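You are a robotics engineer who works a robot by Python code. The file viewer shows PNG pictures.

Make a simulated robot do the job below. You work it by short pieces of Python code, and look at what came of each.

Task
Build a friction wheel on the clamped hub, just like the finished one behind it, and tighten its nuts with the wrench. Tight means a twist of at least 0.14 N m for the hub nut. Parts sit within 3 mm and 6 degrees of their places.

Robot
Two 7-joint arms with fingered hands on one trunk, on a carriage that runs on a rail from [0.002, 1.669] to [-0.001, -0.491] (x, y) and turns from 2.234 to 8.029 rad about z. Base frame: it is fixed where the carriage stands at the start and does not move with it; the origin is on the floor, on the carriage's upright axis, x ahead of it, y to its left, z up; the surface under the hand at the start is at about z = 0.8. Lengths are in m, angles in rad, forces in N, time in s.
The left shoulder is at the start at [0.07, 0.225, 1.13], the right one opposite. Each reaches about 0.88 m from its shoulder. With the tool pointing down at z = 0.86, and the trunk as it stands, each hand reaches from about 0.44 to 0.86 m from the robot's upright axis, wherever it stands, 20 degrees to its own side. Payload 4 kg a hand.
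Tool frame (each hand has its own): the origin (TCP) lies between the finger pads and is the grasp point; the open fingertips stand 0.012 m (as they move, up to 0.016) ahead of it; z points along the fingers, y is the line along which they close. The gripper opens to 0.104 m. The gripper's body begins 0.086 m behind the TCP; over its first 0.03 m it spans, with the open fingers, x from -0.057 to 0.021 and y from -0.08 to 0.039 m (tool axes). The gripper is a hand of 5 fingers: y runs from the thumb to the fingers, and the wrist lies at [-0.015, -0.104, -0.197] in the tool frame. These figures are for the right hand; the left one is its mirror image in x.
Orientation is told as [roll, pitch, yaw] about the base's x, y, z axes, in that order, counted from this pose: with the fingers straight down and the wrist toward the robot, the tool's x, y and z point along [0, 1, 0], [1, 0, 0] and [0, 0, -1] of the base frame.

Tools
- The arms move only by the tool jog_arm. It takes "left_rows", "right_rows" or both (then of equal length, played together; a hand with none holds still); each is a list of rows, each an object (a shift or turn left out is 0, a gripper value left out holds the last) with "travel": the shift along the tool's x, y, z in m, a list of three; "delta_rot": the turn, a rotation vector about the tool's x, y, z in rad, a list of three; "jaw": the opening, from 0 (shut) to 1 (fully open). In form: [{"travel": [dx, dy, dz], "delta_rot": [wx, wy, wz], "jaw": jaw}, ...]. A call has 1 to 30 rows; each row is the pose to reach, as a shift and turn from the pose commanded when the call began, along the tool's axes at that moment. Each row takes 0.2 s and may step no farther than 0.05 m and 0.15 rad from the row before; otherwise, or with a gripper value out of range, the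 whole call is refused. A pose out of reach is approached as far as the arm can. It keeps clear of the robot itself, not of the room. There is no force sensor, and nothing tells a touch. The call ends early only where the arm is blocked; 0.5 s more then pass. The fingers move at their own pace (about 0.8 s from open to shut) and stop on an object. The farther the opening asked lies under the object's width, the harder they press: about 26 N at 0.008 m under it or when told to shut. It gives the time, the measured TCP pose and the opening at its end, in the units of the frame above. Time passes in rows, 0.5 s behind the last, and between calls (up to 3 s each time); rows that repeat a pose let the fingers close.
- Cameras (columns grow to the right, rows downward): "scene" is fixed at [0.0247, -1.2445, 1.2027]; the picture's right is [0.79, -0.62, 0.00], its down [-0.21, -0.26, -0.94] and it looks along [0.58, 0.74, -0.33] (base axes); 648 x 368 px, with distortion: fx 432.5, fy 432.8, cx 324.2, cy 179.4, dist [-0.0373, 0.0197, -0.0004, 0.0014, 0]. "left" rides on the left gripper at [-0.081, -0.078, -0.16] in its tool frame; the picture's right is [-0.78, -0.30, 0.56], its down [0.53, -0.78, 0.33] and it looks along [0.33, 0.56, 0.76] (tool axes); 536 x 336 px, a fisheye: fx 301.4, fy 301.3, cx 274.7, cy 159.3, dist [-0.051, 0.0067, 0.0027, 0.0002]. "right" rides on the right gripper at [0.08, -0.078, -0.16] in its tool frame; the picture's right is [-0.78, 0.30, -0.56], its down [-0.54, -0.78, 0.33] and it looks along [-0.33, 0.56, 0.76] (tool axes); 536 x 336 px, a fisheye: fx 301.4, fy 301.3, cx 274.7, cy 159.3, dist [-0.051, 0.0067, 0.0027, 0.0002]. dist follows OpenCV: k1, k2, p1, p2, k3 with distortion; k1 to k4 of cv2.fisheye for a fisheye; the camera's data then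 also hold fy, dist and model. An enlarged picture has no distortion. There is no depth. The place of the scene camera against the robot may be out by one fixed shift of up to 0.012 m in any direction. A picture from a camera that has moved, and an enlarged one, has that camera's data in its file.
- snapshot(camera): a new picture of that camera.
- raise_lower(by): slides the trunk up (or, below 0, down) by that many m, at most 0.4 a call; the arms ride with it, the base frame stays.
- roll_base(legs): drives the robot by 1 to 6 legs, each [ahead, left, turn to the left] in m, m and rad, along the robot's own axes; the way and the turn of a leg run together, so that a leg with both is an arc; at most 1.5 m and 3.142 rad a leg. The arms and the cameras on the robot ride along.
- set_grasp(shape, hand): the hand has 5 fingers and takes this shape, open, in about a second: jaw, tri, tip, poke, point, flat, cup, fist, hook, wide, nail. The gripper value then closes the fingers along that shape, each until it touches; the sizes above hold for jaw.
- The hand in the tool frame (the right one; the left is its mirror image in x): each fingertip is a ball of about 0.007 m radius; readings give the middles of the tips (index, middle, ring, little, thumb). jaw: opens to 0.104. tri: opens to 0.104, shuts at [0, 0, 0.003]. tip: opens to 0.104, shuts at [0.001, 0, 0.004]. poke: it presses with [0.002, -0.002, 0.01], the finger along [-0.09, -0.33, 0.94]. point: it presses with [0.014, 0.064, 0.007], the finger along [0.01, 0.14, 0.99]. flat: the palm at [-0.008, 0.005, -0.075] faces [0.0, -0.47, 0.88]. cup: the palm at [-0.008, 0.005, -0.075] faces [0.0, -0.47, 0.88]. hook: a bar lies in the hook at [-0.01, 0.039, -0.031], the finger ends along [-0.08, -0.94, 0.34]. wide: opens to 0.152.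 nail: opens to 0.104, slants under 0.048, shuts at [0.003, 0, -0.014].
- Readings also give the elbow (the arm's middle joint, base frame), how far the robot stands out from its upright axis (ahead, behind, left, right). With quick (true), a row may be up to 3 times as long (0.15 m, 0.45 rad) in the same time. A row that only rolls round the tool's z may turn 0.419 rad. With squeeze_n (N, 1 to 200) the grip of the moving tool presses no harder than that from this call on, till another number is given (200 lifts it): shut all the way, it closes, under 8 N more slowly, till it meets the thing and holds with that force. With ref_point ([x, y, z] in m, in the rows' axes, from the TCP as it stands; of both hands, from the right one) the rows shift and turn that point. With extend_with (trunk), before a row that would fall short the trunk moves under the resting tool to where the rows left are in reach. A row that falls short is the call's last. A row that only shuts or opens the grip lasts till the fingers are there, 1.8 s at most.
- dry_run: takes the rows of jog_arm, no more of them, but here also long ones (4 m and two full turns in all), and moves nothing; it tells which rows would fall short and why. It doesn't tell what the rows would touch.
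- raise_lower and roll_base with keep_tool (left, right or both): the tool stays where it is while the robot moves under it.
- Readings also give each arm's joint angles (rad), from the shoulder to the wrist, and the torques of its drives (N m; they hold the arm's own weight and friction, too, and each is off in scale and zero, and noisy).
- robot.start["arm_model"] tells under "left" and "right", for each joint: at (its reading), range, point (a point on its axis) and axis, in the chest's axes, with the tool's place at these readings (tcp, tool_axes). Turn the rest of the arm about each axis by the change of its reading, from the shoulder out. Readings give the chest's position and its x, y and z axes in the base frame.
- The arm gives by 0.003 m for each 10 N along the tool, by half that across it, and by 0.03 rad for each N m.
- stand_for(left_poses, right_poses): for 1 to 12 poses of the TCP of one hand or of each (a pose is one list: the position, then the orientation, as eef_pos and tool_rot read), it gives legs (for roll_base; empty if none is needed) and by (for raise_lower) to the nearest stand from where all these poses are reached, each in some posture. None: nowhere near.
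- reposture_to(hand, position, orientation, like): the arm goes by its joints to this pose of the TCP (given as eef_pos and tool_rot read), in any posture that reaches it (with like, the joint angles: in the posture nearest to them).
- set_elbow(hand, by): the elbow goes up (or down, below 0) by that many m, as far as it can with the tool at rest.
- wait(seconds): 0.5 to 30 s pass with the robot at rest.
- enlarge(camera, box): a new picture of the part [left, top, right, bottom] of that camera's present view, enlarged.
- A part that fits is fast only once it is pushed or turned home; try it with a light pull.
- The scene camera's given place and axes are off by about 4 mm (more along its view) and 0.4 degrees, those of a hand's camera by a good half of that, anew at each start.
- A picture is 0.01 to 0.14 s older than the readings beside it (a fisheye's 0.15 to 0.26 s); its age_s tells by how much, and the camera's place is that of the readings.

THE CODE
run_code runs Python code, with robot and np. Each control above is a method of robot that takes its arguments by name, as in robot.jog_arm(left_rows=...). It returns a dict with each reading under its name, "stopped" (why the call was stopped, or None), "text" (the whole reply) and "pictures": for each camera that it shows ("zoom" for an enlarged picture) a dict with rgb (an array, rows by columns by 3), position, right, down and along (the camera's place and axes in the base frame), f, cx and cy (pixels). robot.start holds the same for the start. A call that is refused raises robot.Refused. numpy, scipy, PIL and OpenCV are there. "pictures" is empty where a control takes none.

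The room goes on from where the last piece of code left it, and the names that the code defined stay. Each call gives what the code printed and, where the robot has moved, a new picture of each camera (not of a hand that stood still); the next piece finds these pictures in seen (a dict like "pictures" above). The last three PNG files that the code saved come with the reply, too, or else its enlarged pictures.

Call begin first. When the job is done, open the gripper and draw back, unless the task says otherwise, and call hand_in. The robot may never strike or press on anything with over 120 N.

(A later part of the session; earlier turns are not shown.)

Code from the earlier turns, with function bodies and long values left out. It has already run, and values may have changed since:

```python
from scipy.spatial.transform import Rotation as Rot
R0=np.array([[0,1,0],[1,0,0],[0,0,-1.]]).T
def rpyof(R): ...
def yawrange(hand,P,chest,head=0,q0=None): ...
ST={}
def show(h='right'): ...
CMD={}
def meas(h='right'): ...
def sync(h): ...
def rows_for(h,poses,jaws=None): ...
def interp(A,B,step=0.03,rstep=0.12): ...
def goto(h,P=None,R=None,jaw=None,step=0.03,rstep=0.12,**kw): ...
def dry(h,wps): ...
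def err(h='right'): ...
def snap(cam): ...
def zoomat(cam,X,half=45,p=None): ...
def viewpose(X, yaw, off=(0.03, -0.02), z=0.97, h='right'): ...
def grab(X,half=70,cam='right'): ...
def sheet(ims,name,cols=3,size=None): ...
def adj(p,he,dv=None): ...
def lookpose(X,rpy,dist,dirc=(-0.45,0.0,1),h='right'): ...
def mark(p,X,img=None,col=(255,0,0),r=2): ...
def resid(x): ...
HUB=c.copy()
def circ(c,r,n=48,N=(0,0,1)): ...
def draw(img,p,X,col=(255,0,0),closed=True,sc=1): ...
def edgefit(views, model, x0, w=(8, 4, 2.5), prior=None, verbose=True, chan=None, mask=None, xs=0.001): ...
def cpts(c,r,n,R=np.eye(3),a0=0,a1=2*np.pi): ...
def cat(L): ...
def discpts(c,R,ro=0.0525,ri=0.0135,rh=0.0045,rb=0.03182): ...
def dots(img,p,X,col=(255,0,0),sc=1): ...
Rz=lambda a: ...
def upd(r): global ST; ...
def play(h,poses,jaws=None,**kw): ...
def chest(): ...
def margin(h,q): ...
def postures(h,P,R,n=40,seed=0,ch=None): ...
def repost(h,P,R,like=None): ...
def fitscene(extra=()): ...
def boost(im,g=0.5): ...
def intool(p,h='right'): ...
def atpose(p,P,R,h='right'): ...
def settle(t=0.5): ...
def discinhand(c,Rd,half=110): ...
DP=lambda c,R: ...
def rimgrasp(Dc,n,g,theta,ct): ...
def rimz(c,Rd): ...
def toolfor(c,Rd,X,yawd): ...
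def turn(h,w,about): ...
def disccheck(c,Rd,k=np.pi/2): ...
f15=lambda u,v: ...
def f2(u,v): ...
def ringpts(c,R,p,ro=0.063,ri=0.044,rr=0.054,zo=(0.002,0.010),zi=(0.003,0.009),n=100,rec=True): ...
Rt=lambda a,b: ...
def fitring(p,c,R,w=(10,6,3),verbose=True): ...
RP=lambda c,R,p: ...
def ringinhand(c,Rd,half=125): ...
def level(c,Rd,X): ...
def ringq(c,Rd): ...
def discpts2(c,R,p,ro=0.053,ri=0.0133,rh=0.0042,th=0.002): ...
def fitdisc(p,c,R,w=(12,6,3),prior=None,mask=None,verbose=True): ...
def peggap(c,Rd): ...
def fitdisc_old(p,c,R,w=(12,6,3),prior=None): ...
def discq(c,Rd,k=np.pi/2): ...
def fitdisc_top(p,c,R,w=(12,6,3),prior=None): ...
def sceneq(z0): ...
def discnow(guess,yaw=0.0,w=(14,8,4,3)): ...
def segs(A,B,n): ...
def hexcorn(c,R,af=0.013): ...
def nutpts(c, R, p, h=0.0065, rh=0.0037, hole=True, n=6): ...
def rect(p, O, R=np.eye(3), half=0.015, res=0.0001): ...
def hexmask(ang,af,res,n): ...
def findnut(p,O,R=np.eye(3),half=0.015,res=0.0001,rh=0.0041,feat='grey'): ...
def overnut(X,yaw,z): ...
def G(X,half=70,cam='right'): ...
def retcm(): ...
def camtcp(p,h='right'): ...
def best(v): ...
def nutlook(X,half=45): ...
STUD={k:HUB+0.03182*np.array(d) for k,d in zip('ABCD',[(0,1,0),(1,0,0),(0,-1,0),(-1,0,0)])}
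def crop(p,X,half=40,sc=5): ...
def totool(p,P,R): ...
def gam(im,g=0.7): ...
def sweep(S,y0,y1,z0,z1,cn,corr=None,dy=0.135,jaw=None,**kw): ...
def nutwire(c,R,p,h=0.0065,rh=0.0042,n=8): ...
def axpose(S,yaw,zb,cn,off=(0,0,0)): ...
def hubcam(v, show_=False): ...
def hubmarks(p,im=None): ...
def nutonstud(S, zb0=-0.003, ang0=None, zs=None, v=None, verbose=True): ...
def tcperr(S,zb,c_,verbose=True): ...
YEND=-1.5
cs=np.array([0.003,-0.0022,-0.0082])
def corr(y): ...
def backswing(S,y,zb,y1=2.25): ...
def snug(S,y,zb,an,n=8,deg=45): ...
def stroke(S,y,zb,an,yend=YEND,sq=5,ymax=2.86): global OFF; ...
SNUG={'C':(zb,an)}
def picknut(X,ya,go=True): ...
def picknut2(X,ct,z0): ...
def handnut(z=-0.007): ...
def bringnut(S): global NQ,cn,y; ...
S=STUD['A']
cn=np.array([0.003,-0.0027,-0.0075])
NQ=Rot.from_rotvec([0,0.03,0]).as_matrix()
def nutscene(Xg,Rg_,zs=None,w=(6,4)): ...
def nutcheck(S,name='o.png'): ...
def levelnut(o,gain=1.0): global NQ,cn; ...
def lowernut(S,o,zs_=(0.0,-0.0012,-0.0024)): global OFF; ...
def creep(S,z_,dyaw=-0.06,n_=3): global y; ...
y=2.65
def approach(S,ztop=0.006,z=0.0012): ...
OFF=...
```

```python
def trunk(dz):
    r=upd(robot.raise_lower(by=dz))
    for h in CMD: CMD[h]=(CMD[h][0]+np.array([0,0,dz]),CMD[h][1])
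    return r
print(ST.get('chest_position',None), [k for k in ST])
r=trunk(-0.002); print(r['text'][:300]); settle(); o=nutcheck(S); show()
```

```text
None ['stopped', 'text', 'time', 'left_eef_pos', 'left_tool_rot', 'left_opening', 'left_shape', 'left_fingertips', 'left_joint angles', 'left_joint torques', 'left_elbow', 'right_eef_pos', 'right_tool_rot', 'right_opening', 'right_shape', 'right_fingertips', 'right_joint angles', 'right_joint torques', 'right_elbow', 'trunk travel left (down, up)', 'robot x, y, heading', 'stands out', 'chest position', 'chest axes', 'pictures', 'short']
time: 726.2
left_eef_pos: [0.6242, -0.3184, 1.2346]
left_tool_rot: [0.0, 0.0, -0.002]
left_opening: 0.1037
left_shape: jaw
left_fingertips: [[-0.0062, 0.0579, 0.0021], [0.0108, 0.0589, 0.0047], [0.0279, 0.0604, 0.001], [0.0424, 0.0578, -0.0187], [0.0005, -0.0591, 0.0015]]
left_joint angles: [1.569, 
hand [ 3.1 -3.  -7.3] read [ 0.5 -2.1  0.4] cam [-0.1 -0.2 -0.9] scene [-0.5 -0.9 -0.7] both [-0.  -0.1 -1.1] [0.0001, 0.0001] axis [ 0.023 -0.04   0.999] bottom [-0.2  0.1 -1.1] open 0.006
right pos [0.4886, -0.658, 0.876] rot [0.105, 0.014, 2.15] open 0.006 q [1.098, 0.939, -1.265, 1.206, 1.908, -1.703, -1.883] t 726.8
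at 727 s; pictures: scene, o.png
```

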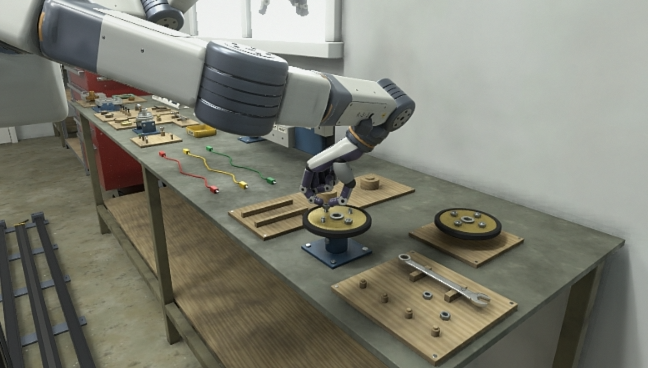

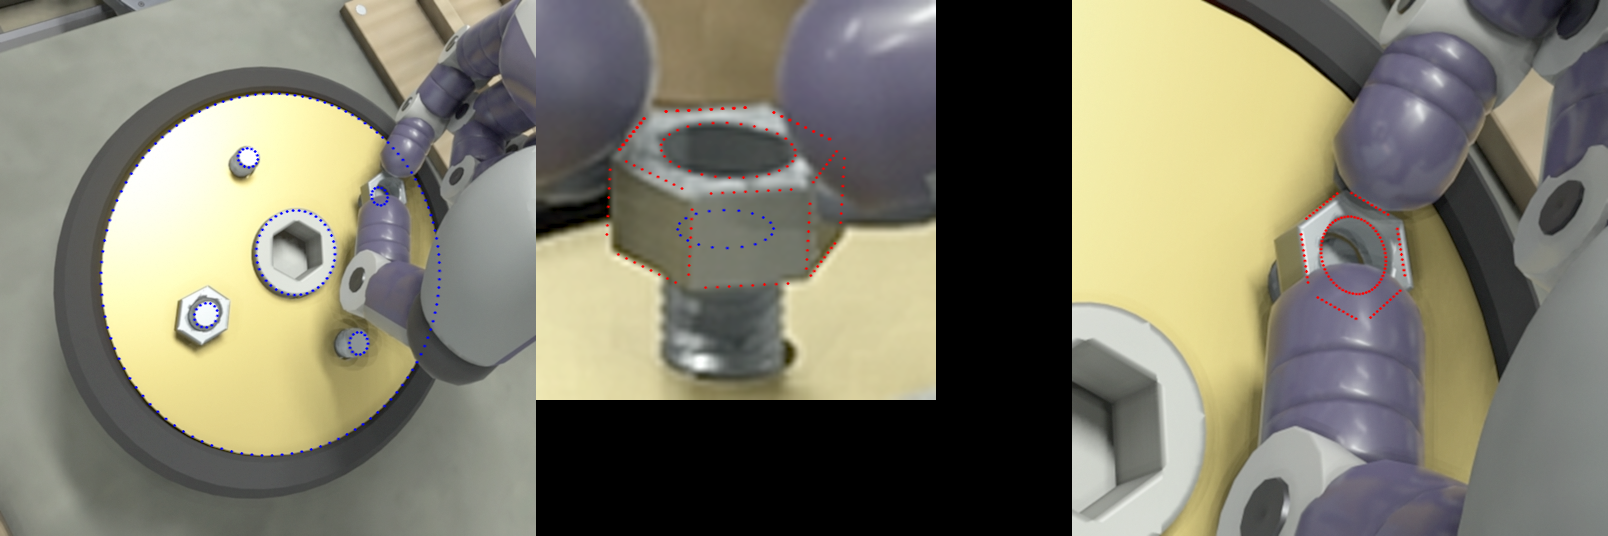

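```python
r=trunk(-0.0012); settle(); o=nutcheck(S); show()
```

```text
hand [ 3.4 -2.9 -7.3] read [-0.3 -0.8 -1.7] cam [-0.6 -0.1 -1.9] scene [-0.7 -0.5 -2.4] both [-0.4  0.1 -2.5] [0.0002, 0.0002] axis [ 0.014 -0.004  1.   ] bottom [-0.5  0.1 -2.5] open 0.006
right pos [0.4875, -0.6562, 0.8743] rot [0.107, 0.014, 2.151] open 0.006 q [1.096, 0.939, -1.265, 1.204, 1.906, -1.703, -1.885] t 727.9
at 728 s; pictures: scene, o.png
```

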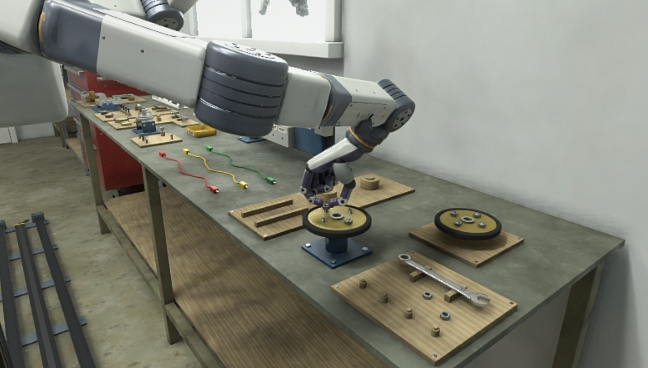

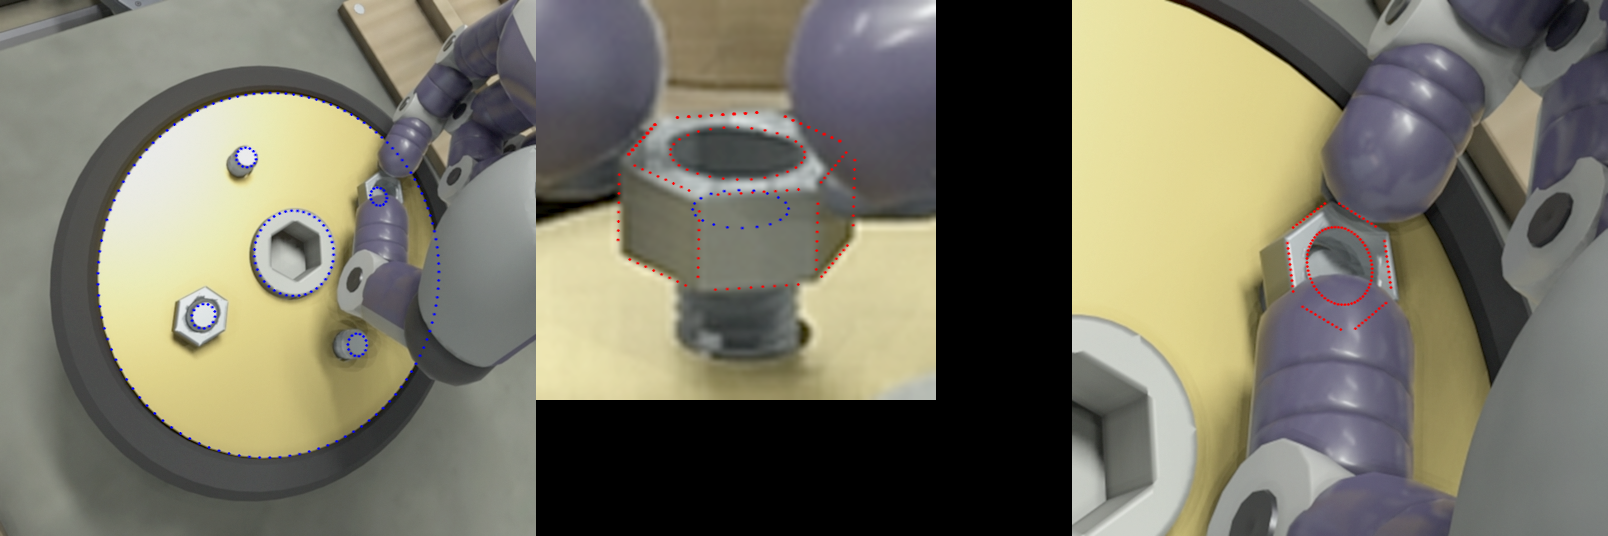

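```python
goto('right',jaw=0.24); settle()
goto('right',CMD['right'][0]+[0,0,0.008],step=0.004)
NQ=np.eye(3); OFF=np.array([0.0003,-0.002,0]); print(cs,YEND)
zb=-0.0028; y=2.25
goto('right',*axpose(S,y,zb+0.008,cs,corr(y)),step=0.004,rstep=0.05); settle()
zb,an,im=nutonstud(S); sheet([im,gam(G(S,45)['rgb'])],'o.png',2)
```

```text
[ 0.003  -0.0022 -0.0082] -1.5
nut bottom -2.65 mm, angle 2.6, lateral -0.21, score 2.70
at 732 s; pictures: scene, right, o.png
```

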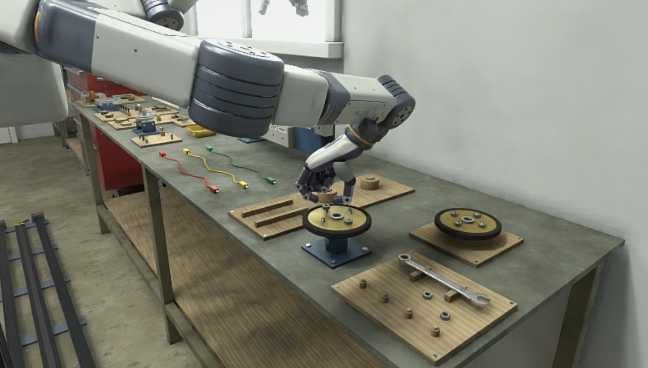

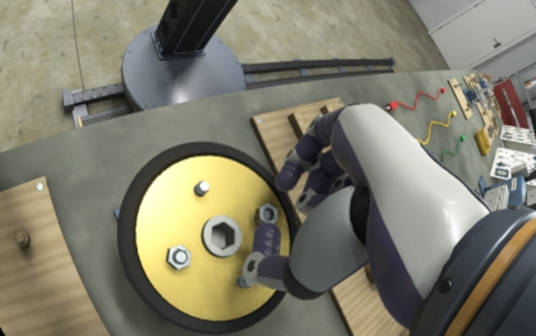

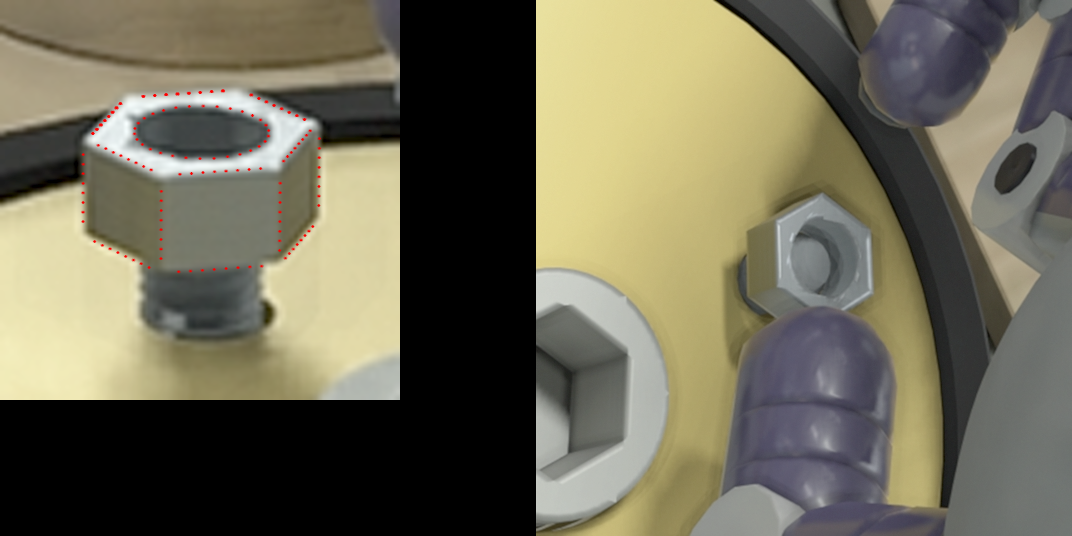

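```python
print(dry('right',[axpose(S,yy,0.0,cs) for yy in (2.86,2.0,1.0,0,-0.8,-1.5)]).split('\n')[0])
y,zb=stroke(S,y,zb,an); y=backswing(S,y,zb); zb,an,im=nutonstud(S); sheet([im,gam(G(S,45)['rgb'])],'o.png',2)
```

```text
right hand would fall short: row 6 (row 6: joint 7 at its end (1 is at the shoulder); short by 0.001 m and 1.187 rad; another posture of the arm reaches the last pose; with extend_with the robot looks for a place from which the rows are in reach)
stroke 209 deg, e0 [ 1.  -0.9  0.5] e1 [-1.8 -1.   0.4] open 0.0079 0.0079 expect angle 34.1 z -3.38 elbow [0.2336, -0.7852, 1.0896] OFF [-0.2 -1.6 -0.3]
nut bottom -3.27 mm, angle 40.2, lateral -0.11, score 2.67
at 754 s; pictures: scene, o.png
```

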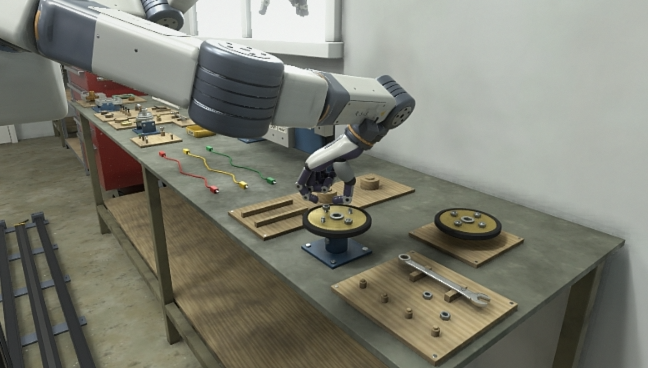

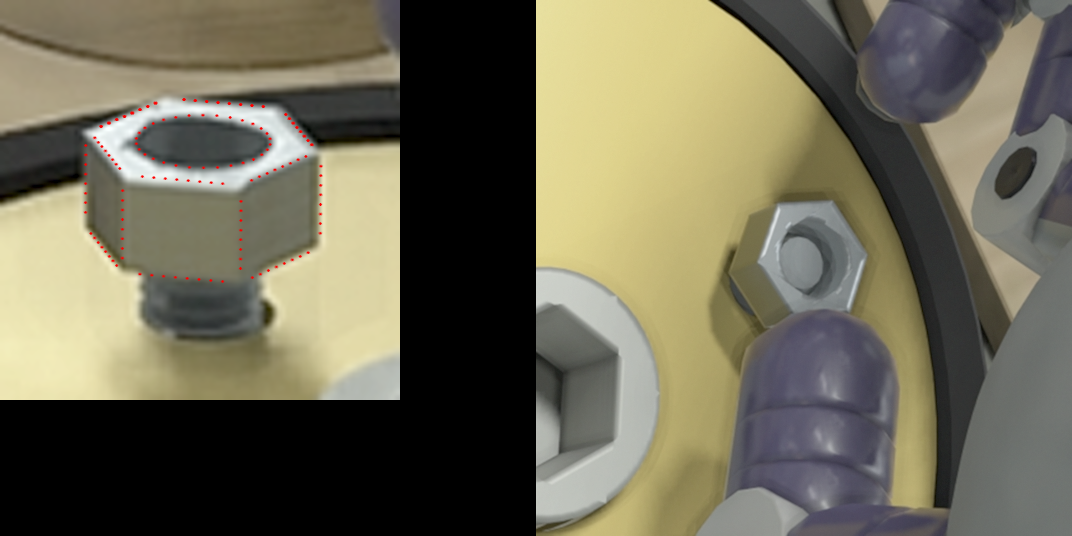

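```python
def rundown(S,nmax=4,ztarget=-0.0082):
    global y,zb,an
    ims=[]
    for k in range(nmax):
        rem=(zb-ztarget)/0.00125*2*np.pi
        if rem<0.5: print('near seat'); break
        z0=zb
        y,zb=stroke(S,y,zb,an,yend=lambda y1:max(YEND,y1-rem)); ze=zb
        y=backswing(S,y,zb); zb,an,im=nutonstud(S); ims.append(im)
        if abs(zb-ze)>0.0004: print('unexpected height'); break
    if ims: sheet(ims[-8:],'o.png',4)
rundown(S,4)
```

```text
stroke 246 deg, e0 [-1.1 -0.5 -1.1] e1 [-0.9 -1.   1.1] open 0.0068 0.0068 expect angle 34.1 z -4.13 elbow [0.2348, -0.7769, 1.083] OFF [ 0.4 -1.3  0.3]
nut bottom -4.13 mm, angle 41.8, lateral -0.23, score 2.66
stroke 248 deg, e0 [-0.9 -0.2  2. ] e1 [-0.1 -1.   1.2] open 0.0064 0.0065 expect angle 34.1 z -4.99 elbow [0.2309, -0.7797, 1.0789] OFF [ 0.8 -1.2 -0.7]
nut bottom -4.98 mm, angle 39.5, lateral -0.25, score 2.57
stroke 245 deg, e0 [-1.7 -0.6 -0.7] e1 [-1. -1.  1.] open 0.0077 0.0067 expect angle 34.1 z -5.83 elbow [0.2301, -0.7759, 1.0831] OFF [ 1.7 -0.9 -0.4]
nut bottom -5.80 mm, angle 39.7, lateral -0.24, score 2.61
stroke 246 deg, e0 [ 0.2  0.2 -0.4] e1 [-0.7 -0.7  0.4] open 0.0074 0.0079 expect angle 34.1 z -6.65 elbow [0.2316, -0.7819, 1.084] OFF [ 1.7 -0.9 -0.4]
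nut bottom -6.58 mm, angle 39.6, lateral -0.15, score 2.53
at 845 s; pictures: scene, right, o.png
```

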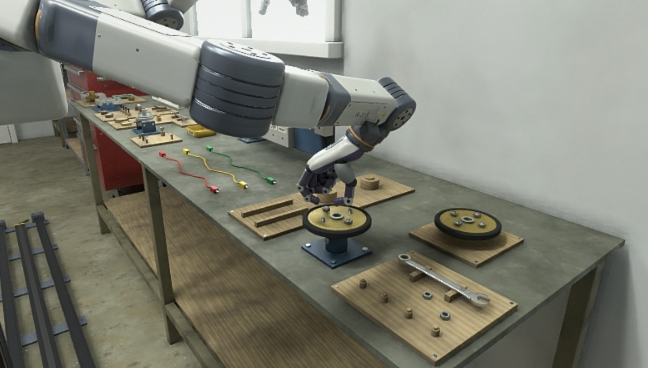

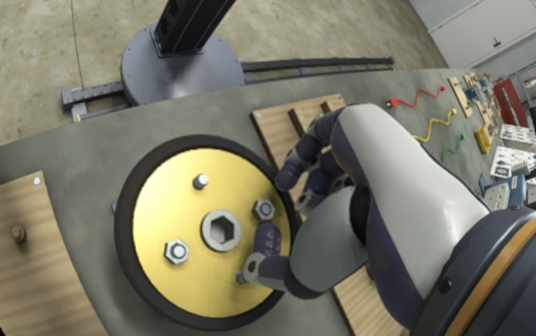

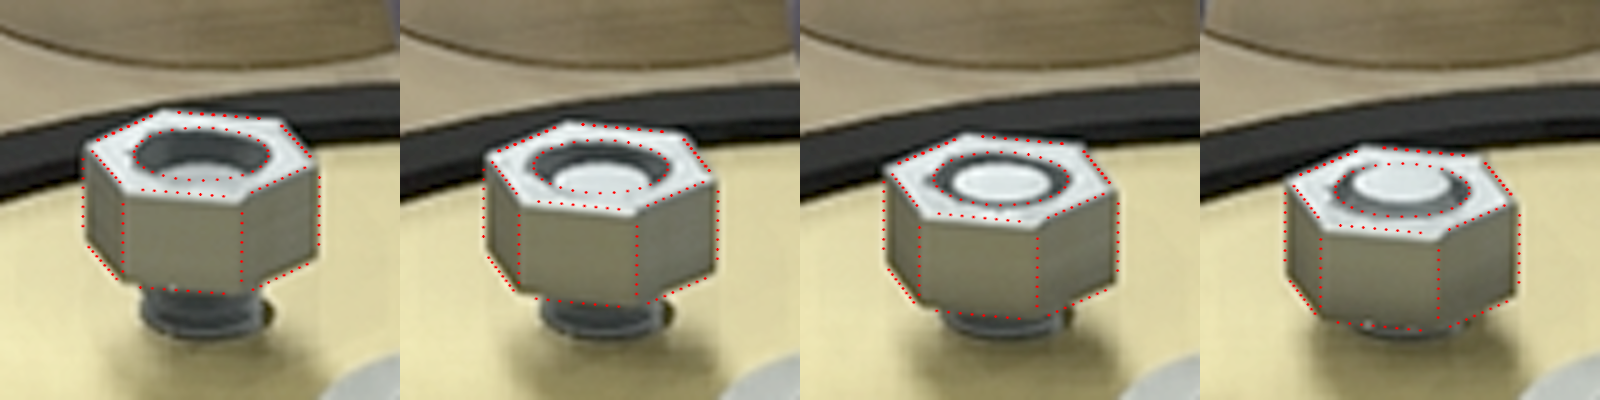

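```python
rundown(S,3,ztarget=-0.0082)
```

```text
stroke 246 deg, e0 [-0.2 -0.3  0.3] e1 [ 0.2 -1.  -0.1] open 0.007 0.0065 expect angle 34.1 z -7.43 elbow [0.2334, -0.7811, 1.0819] OFF [ 1.7 -0.9 -0.4]
nut bottom -7.39 mm, angle 38.3, lateral -0.17, score 2.40
stroke 232 deg, e0 [ 0.9  0.2 -1. ] e1 [ 0.  -0.8  0.3] open 0.0079 0.0066 expect angle 46.1 z -8.20 elbow [0.2204, -0.7942, 1.0933] OFF [ 1.2 -1.   0.1]
nut bottom -8.24 mm, angle 51.8, lateral -0.06, score 2.31
near seat
at 889 s; pictures: scene, o.png
```

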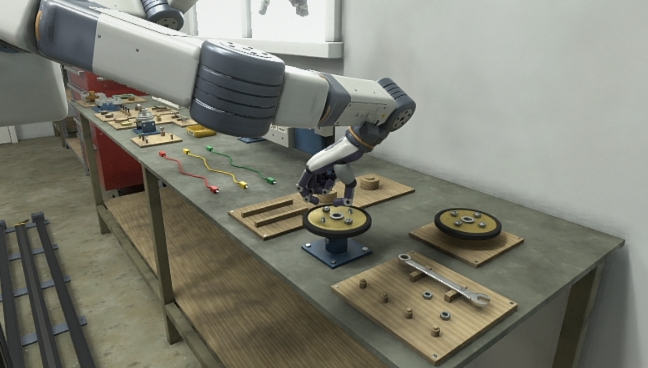

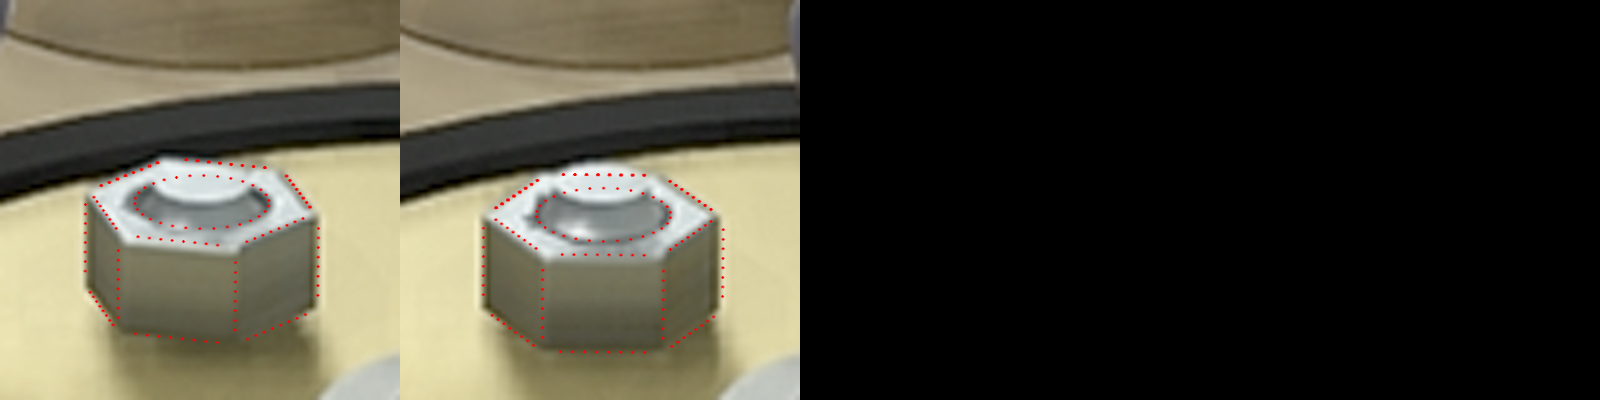

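```python
y,zb,an=snug(S,y,zb,an,6)
```

```text
stroke 52 deg, e0 [0.8 0.5 0.4] e1 [ 2.3 -0.7  0.8] open 0.0073 0.0067 expect angle 59.8 z -8.42 elbow [0.1551, -0.8356, 1.158] OFF [ 1.2 -1.   0.1]
nut bottom -8.35 mm, angle 3.6, lateral -0.05, score 2.40
turned 48.3
stroke 52 deg, e0 [ 1.1 -0.9  1.3] e1 [ 1.1 -0.2  0.9] open 0.0084 0.0082 expect angle 11.6 z -8.53 elbow [0.17, -0.8344, 1.1495] OFF [ 0.7 -0.6 -0.5]
nut bottom -8.51 mm, angle 17.6, lateral -0.06, score 2.46
turned 46.0
stroke 52 deg, e0 [-0.   0.8  0.4] e1 [1.3 0.5 0.5] open 0.0066 0.0066 expect angle 25.6 z -8.69 elbow [0.1919, -0.8212, 1.1412] OFF [ 0.7 -0.6 -0.5]
nut bottom -8.62 mm, angle 28.2, lateral -0.20, score 2.33
turned 49.4
stroke 52 deg, e0 [-1.   0.6  1.6] e1 [1.3 1.  0.6] open 0.007 0.0072 expect angle 36.2 z -8.80 elbow [0.2085, -0.8142, 1.1362] OFF [ 1.2 -0.8 -1.3]
nut bottom -8.69 mm, angle 53.8, lateral -0.12, score 2.24
turned 34.4
stroke 52 deg, e0 [ 1.4 -0.6 -0.7] e1 [ 2.9 -1.5 -0.2] open 0.0083 0.0081 expect angle 1.8 z -8.80 elbow [0.1612, -0.8381, 1.1583] OFF [ 0.5 -0.5 -1. ]
nut bottom -8.92 mm, angle 56.0, lateral -0.13, score 2.24
turned -2.2
at 950 s; pictures: scene, o.png
```

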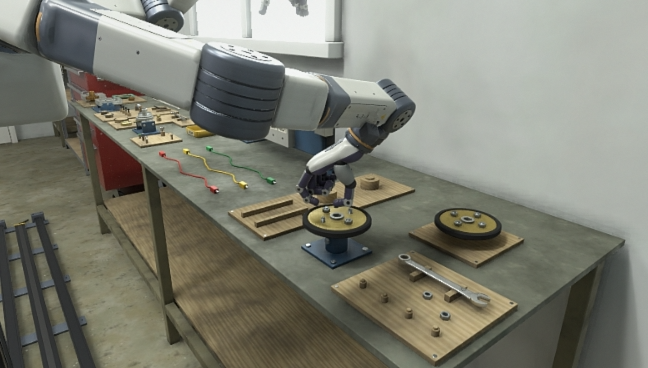

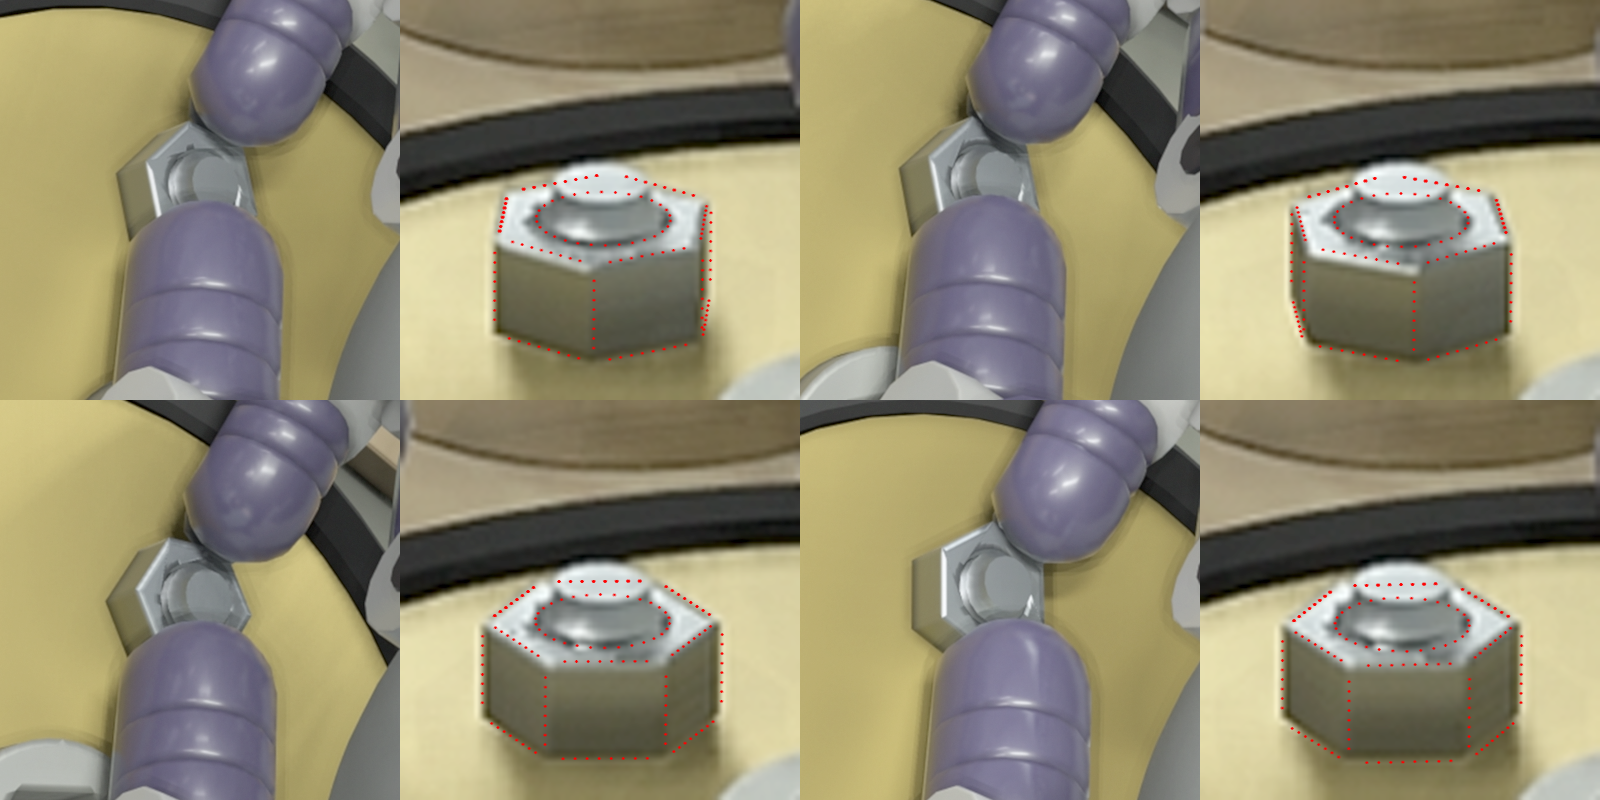

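```python
def snug2(S,n=3,deg=37):
    global y,zb,an
    ims=[]
    for k in range(n):
        a0=an; y,_=stroke(S,y,max(zb,-0.0088),an,yend=lambda y1:y1-np.radians(deg)); ims.append(gam(G(S,45)['rgb'])[68:468,68:468])
        y=backswing(S,y,max(zb,-0.0088)); zb,an,im=nutonstud(S); ims.append(im)
        d=(np.degrees(a0-an)+10)%60-10; print('turned %.1f'%d)
        if d<12: break
    sheet(ims[-8:],'o.png',4)
snug2(S,4)
```

```text
stroke 37 deg, e0 [-0.4  0.3 -0.3] e1 [ 2.   0.  -0.1] open 0.0081 0.0082 expect angle 19.0 z -8.80 elbow [0.1824, -0.8275, 1.1437] OFF [ 0.5 -0.5 -1. ]
nut bottom -8.66 mm, angle 47.4, lateral -0.16, score 2.27
turned 8.6
at 961 s; pictures: scene, o.png
```

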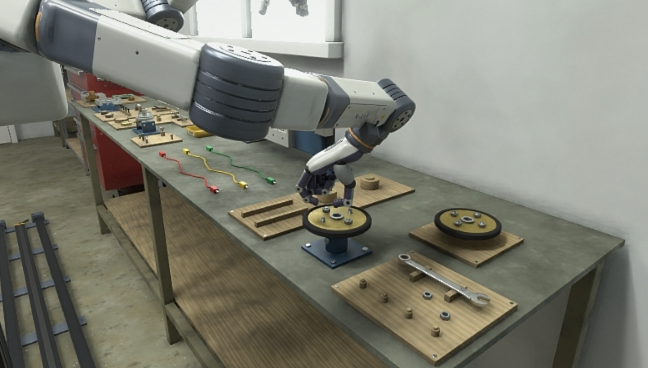

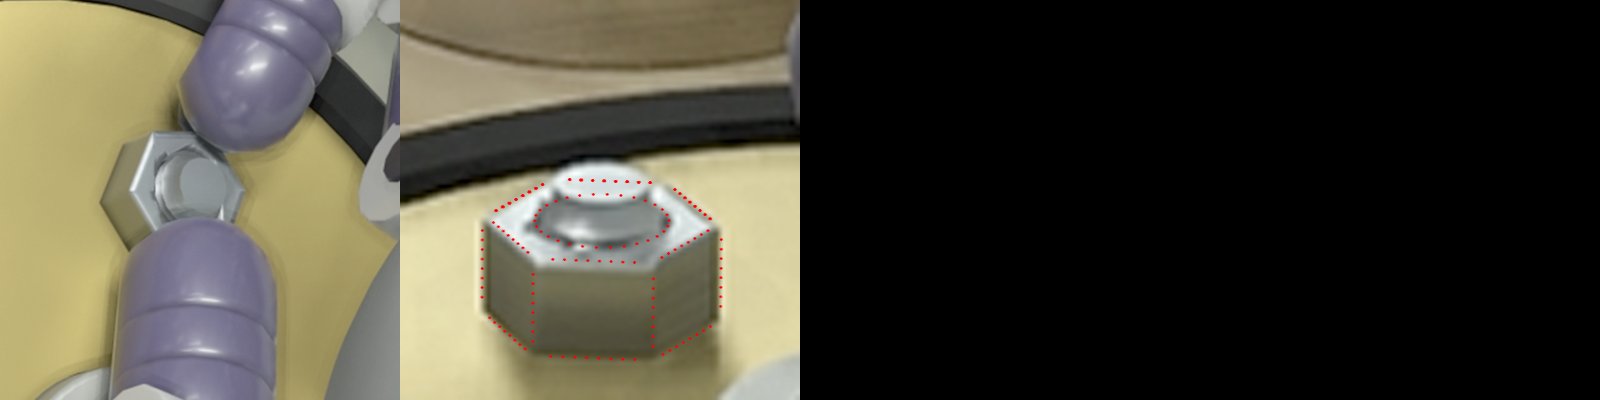

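```python
SNUG['A']=(zb,an)
goto('right',CMD['right'][0]+[0,0,0.02],step=0.01)
N3=np.array([0.4948,-0.9015,0.815]); N4=np.array([0.476,-0.9486,0.815])
goto('right',np.r_[CMD['right'][0][:2],0.93],step=0.015)
goto('right',np.array([0.48,-0.70,0.93]),[0,0,0.5])
X2,ct,z0=picknut(N3,-78)
```

```text
every row is in reach
nut [ 0.4979 -0.9011  0.815 ] 41 in tool [ 8.1 -3.6 13.6] tips mid [  2.4   0.1 -14.2] err [-1.4 -2.4  0.6]
nut [ 0.4974 -0.9     0.815 ] 41 in tool [ 2.6 -2.3  1.1] tips mid [  2.4   0.1 -14.2] err [-0.8 -3.   0.2]
at 975 s; pictures: scene, right, o.png
```

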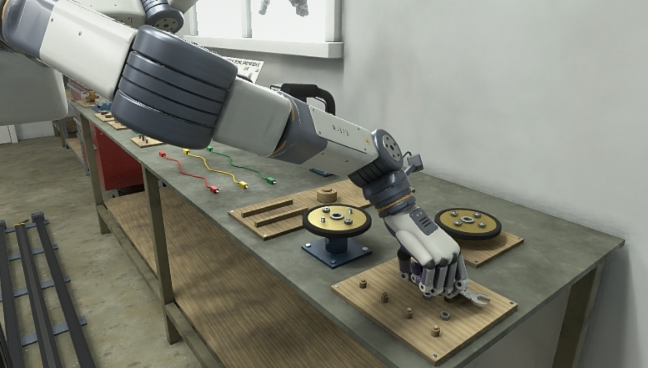

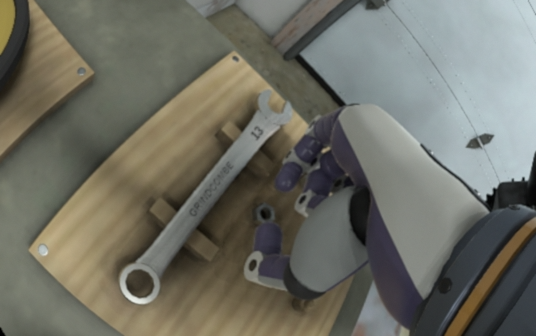

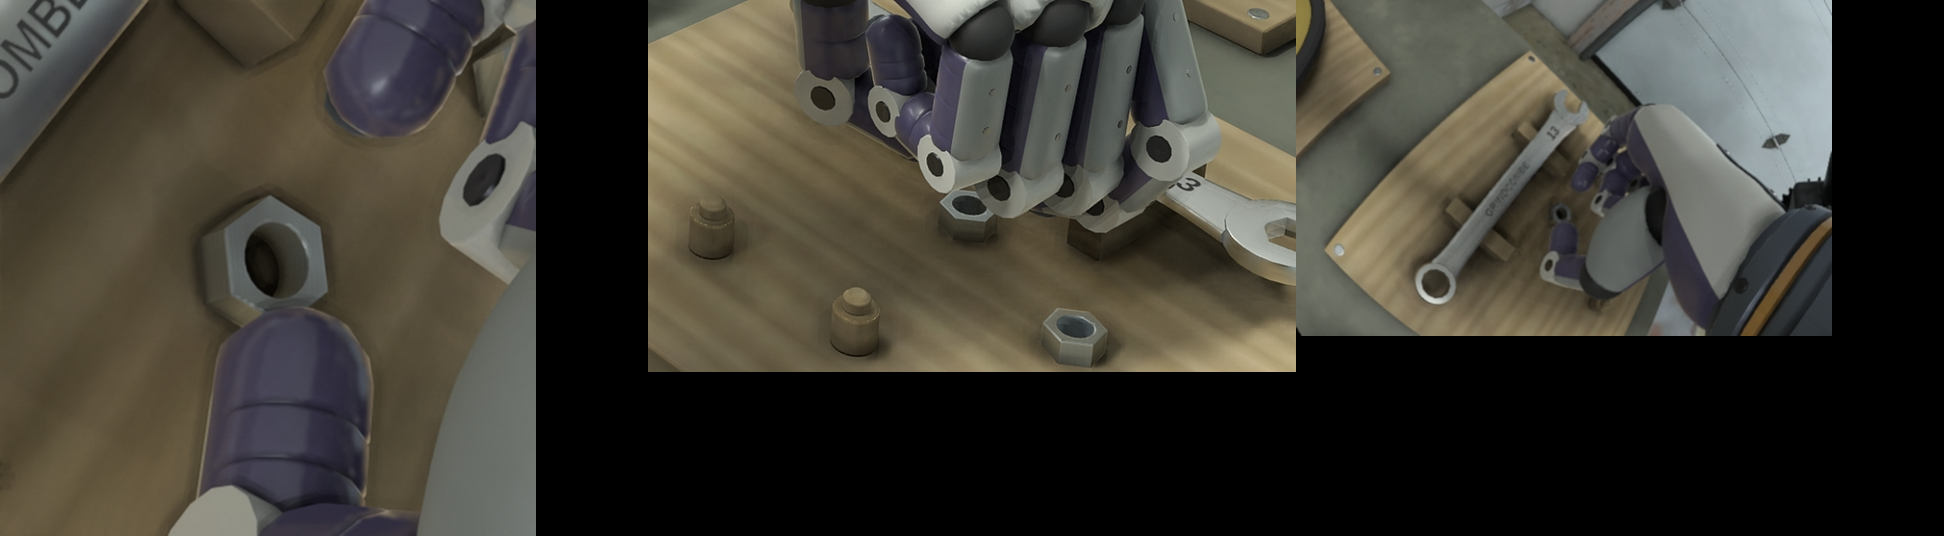

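```python
v=G(X2+np.array([0.012,-0.02,0]),70); P,R=camtcp(v)
im=rect(v,np.array([P[0],P[1],0.8185])+R@np.array([0.005,0.015,0]),R@R0.T,0.04,0.0001)
print(ST['right_fingertips'])
sheet([gam(v['rgb']),gam(im.astype(np.uint8))],'o.png',2)
```

```text
[[0.0032, 0.0197, -0.0138], [-0.009, -0.0044, -0.0476], [-0.0241, -0.0068, -0.0555], [-0.036, -0.0077, -0.0636], [0.0017, -0.0194, -0.0146]]
at 975 s; pictures: o.png
```

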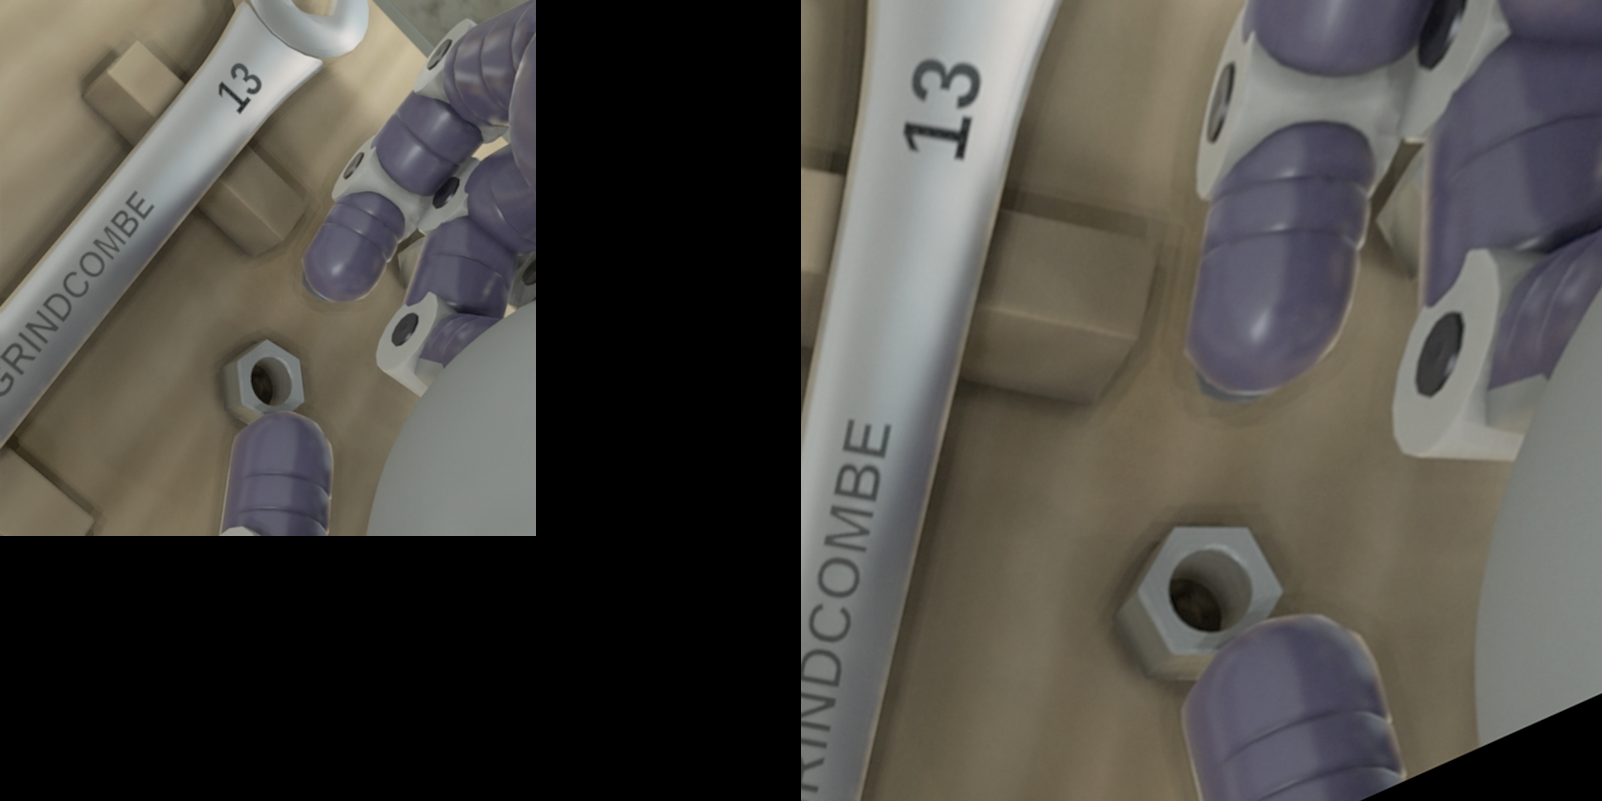

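```python
turn('right',[0,0,np.radians(-6.5)],X2); settle(); show()
v,X2,ang,vis,ct=nutlook(X2); z0=best(v)[0][2]
picknut2(X2,ct,z0)
```

```text
right pos [0.4965, -0.9039, 0.8162] rot [0.0, 0.005, -1.363] open 0.0232 q [0.82, 1.236, -1.23, 1.4, 0.709, -1.22, 1.784] t 975.7
nut [ 0.4972 -0.8999  0.815 ] 41 in tool [ 2.4 -2.4  1.2] tips mid [  2.4   0.1 -14.2] err [-0.8 -2.9  0.2]
nut [ 0.4972 -0.9011  0.815 ] 41 in tool [ 1.9 -0.6 -4.8] tips mid [  2.4   0.1 -14.2] err [-0.4 -1.5  1.4]
nut [ 0.4991 -0.8989  0.815 ] 41 in tool [  4.2  -2.3 -11. ] tips mid [  2.4   0.1 -14.2] err [-0.3 -2.2 -0.4]
[0.0032, 0.0197, -0.0138] [0.0017, -0.0194, -0.0146]
0.0069 [0.0031, 0.0098, -0.0131] [0.0021, -0.0136, -0.0153] [-0.6519 -2.0339  0.9898]
0.0064
at 982 s; pictures: scene, right, o.png
```

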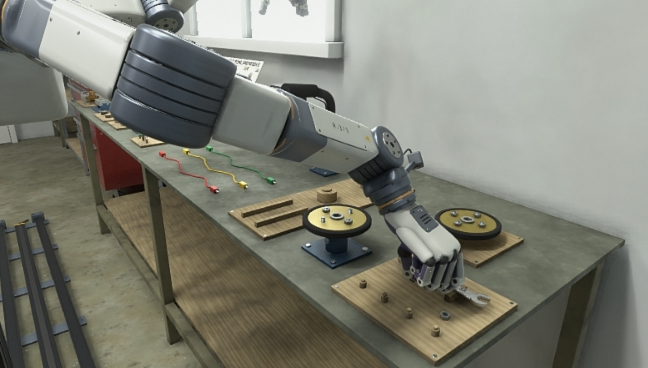

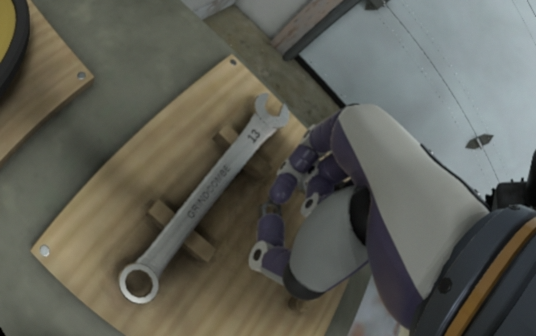

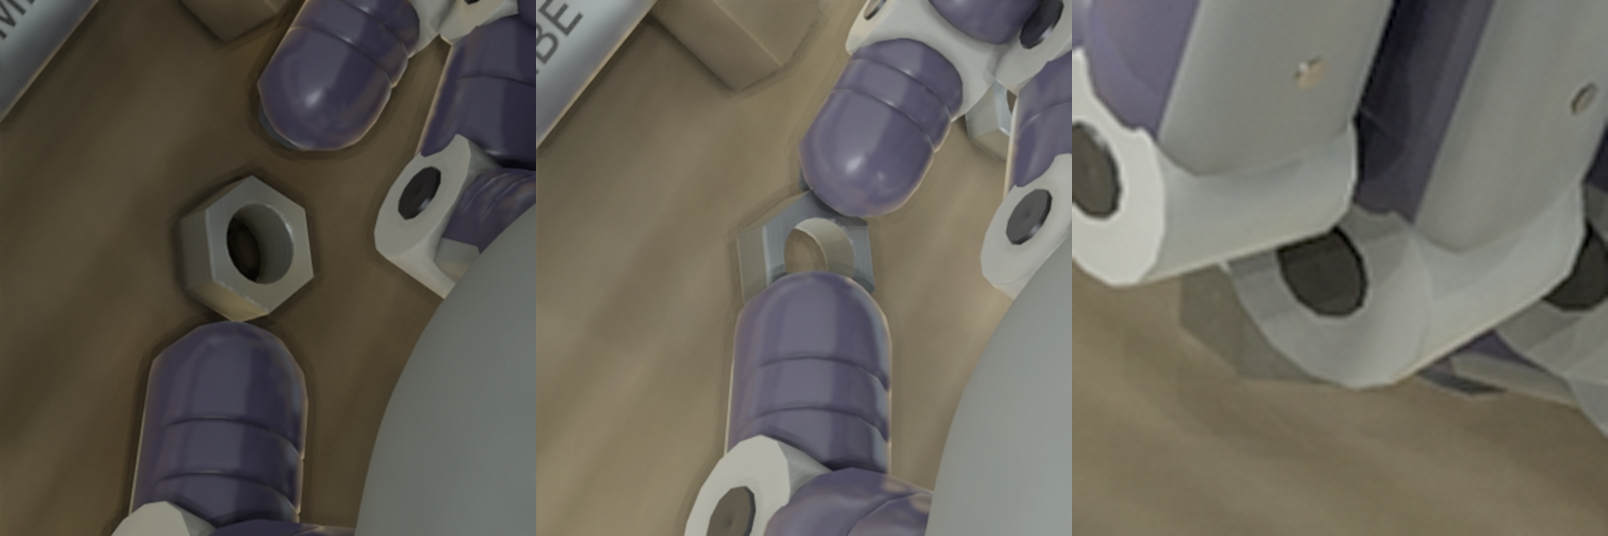

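```python
S=STUD['B']; OFF=np.array([0.0003,-0.001,-0.0005]); c2,ax=bringnut(S)
```

```text
cn [ 0.003  -0.0024 -0.007 ]
cn by tri [ 0.0042 -0.0034 -0.0072] [0.0003, 0.0003] z by readings -0.0072746655163004725 axis in tool [ 0.035  -0.0049 -0.9994]
at 993 s; pictures: scene, right, o.png
```

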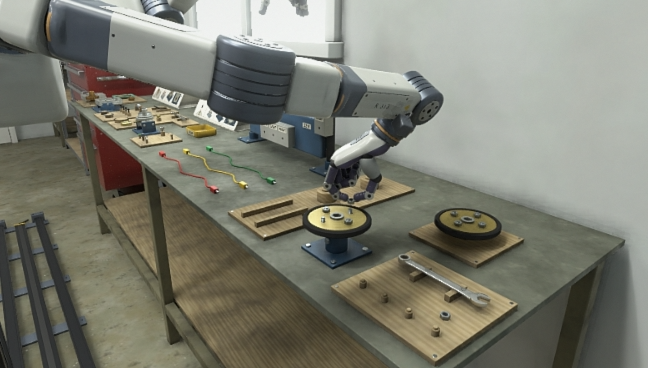

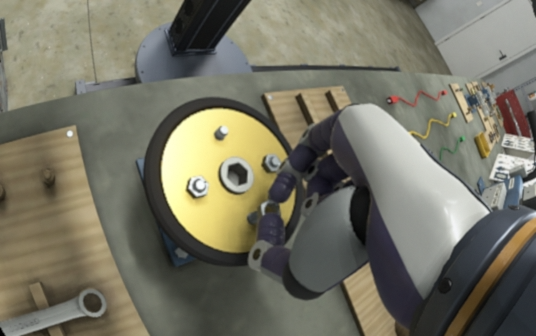

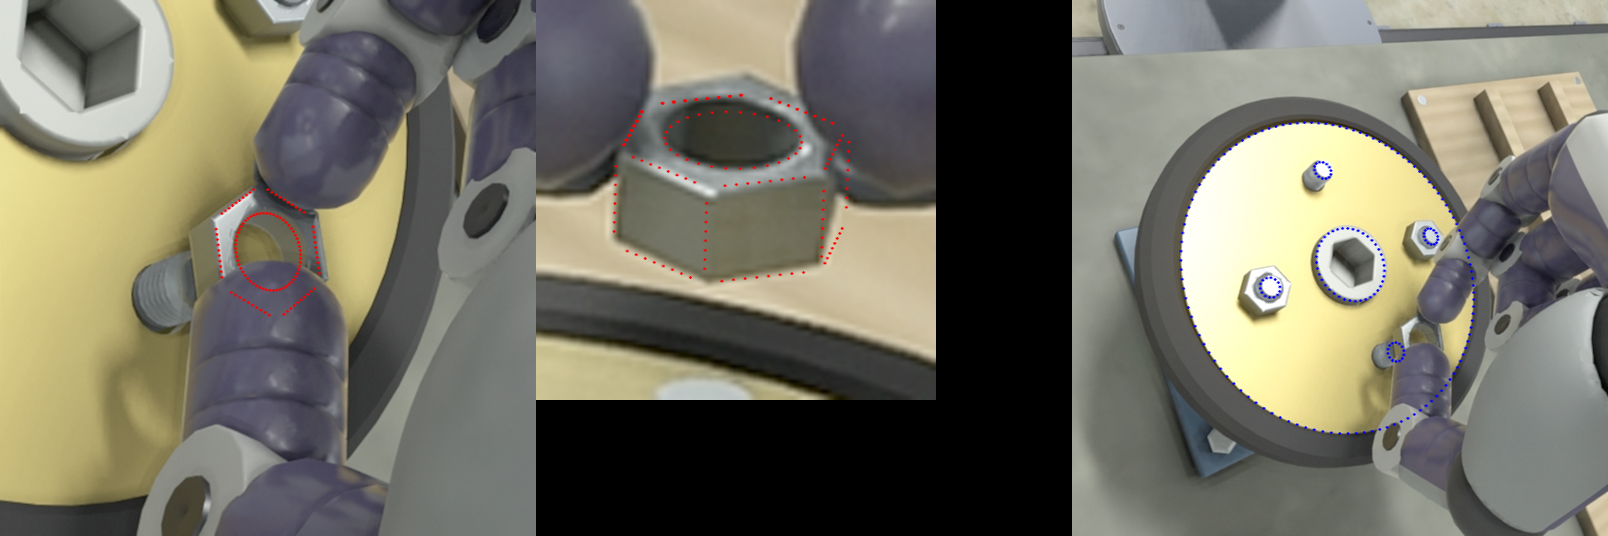

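```python
v=G(HUB,110); vh=hubcam(v); P,R=best(v); Xg=P+R@cn
res=[]
for a in (-0.25,-0.12,0,0.12,0.25):
    Rg=R@Rot.from_rotvec([0,a,0]).as_matrix()@R0.T
    p,Xs,Rs,pts=nutscene(Xg,Rg,w=(8,6,4))
    print(a,((Xs-S)*1000).round(1),(R.T@Rs[:,2]).round(3)); res.append(dots(gam(p['rgb']),p,pts))
sheet(res,'o.png',5)
```

```text
-0.25 [-1.1 -3.1 19.4] [ 0.151 -0.076 -0.986]
-0.12 [-1.2 -3.  19.4] [ 0.132 -0.089 -0.987]
0 [-1.1 -3.  19.4] [ 0.162 -0.061 -0.985]
0.12 [-1.6 -2.9 18.8] [ 0.025 -0.019 -1.   ]
0.25 [-2.3 -3.1 17.5] [-0.388  0.026 -0.921]
at 993 s; pictures: o.png
```

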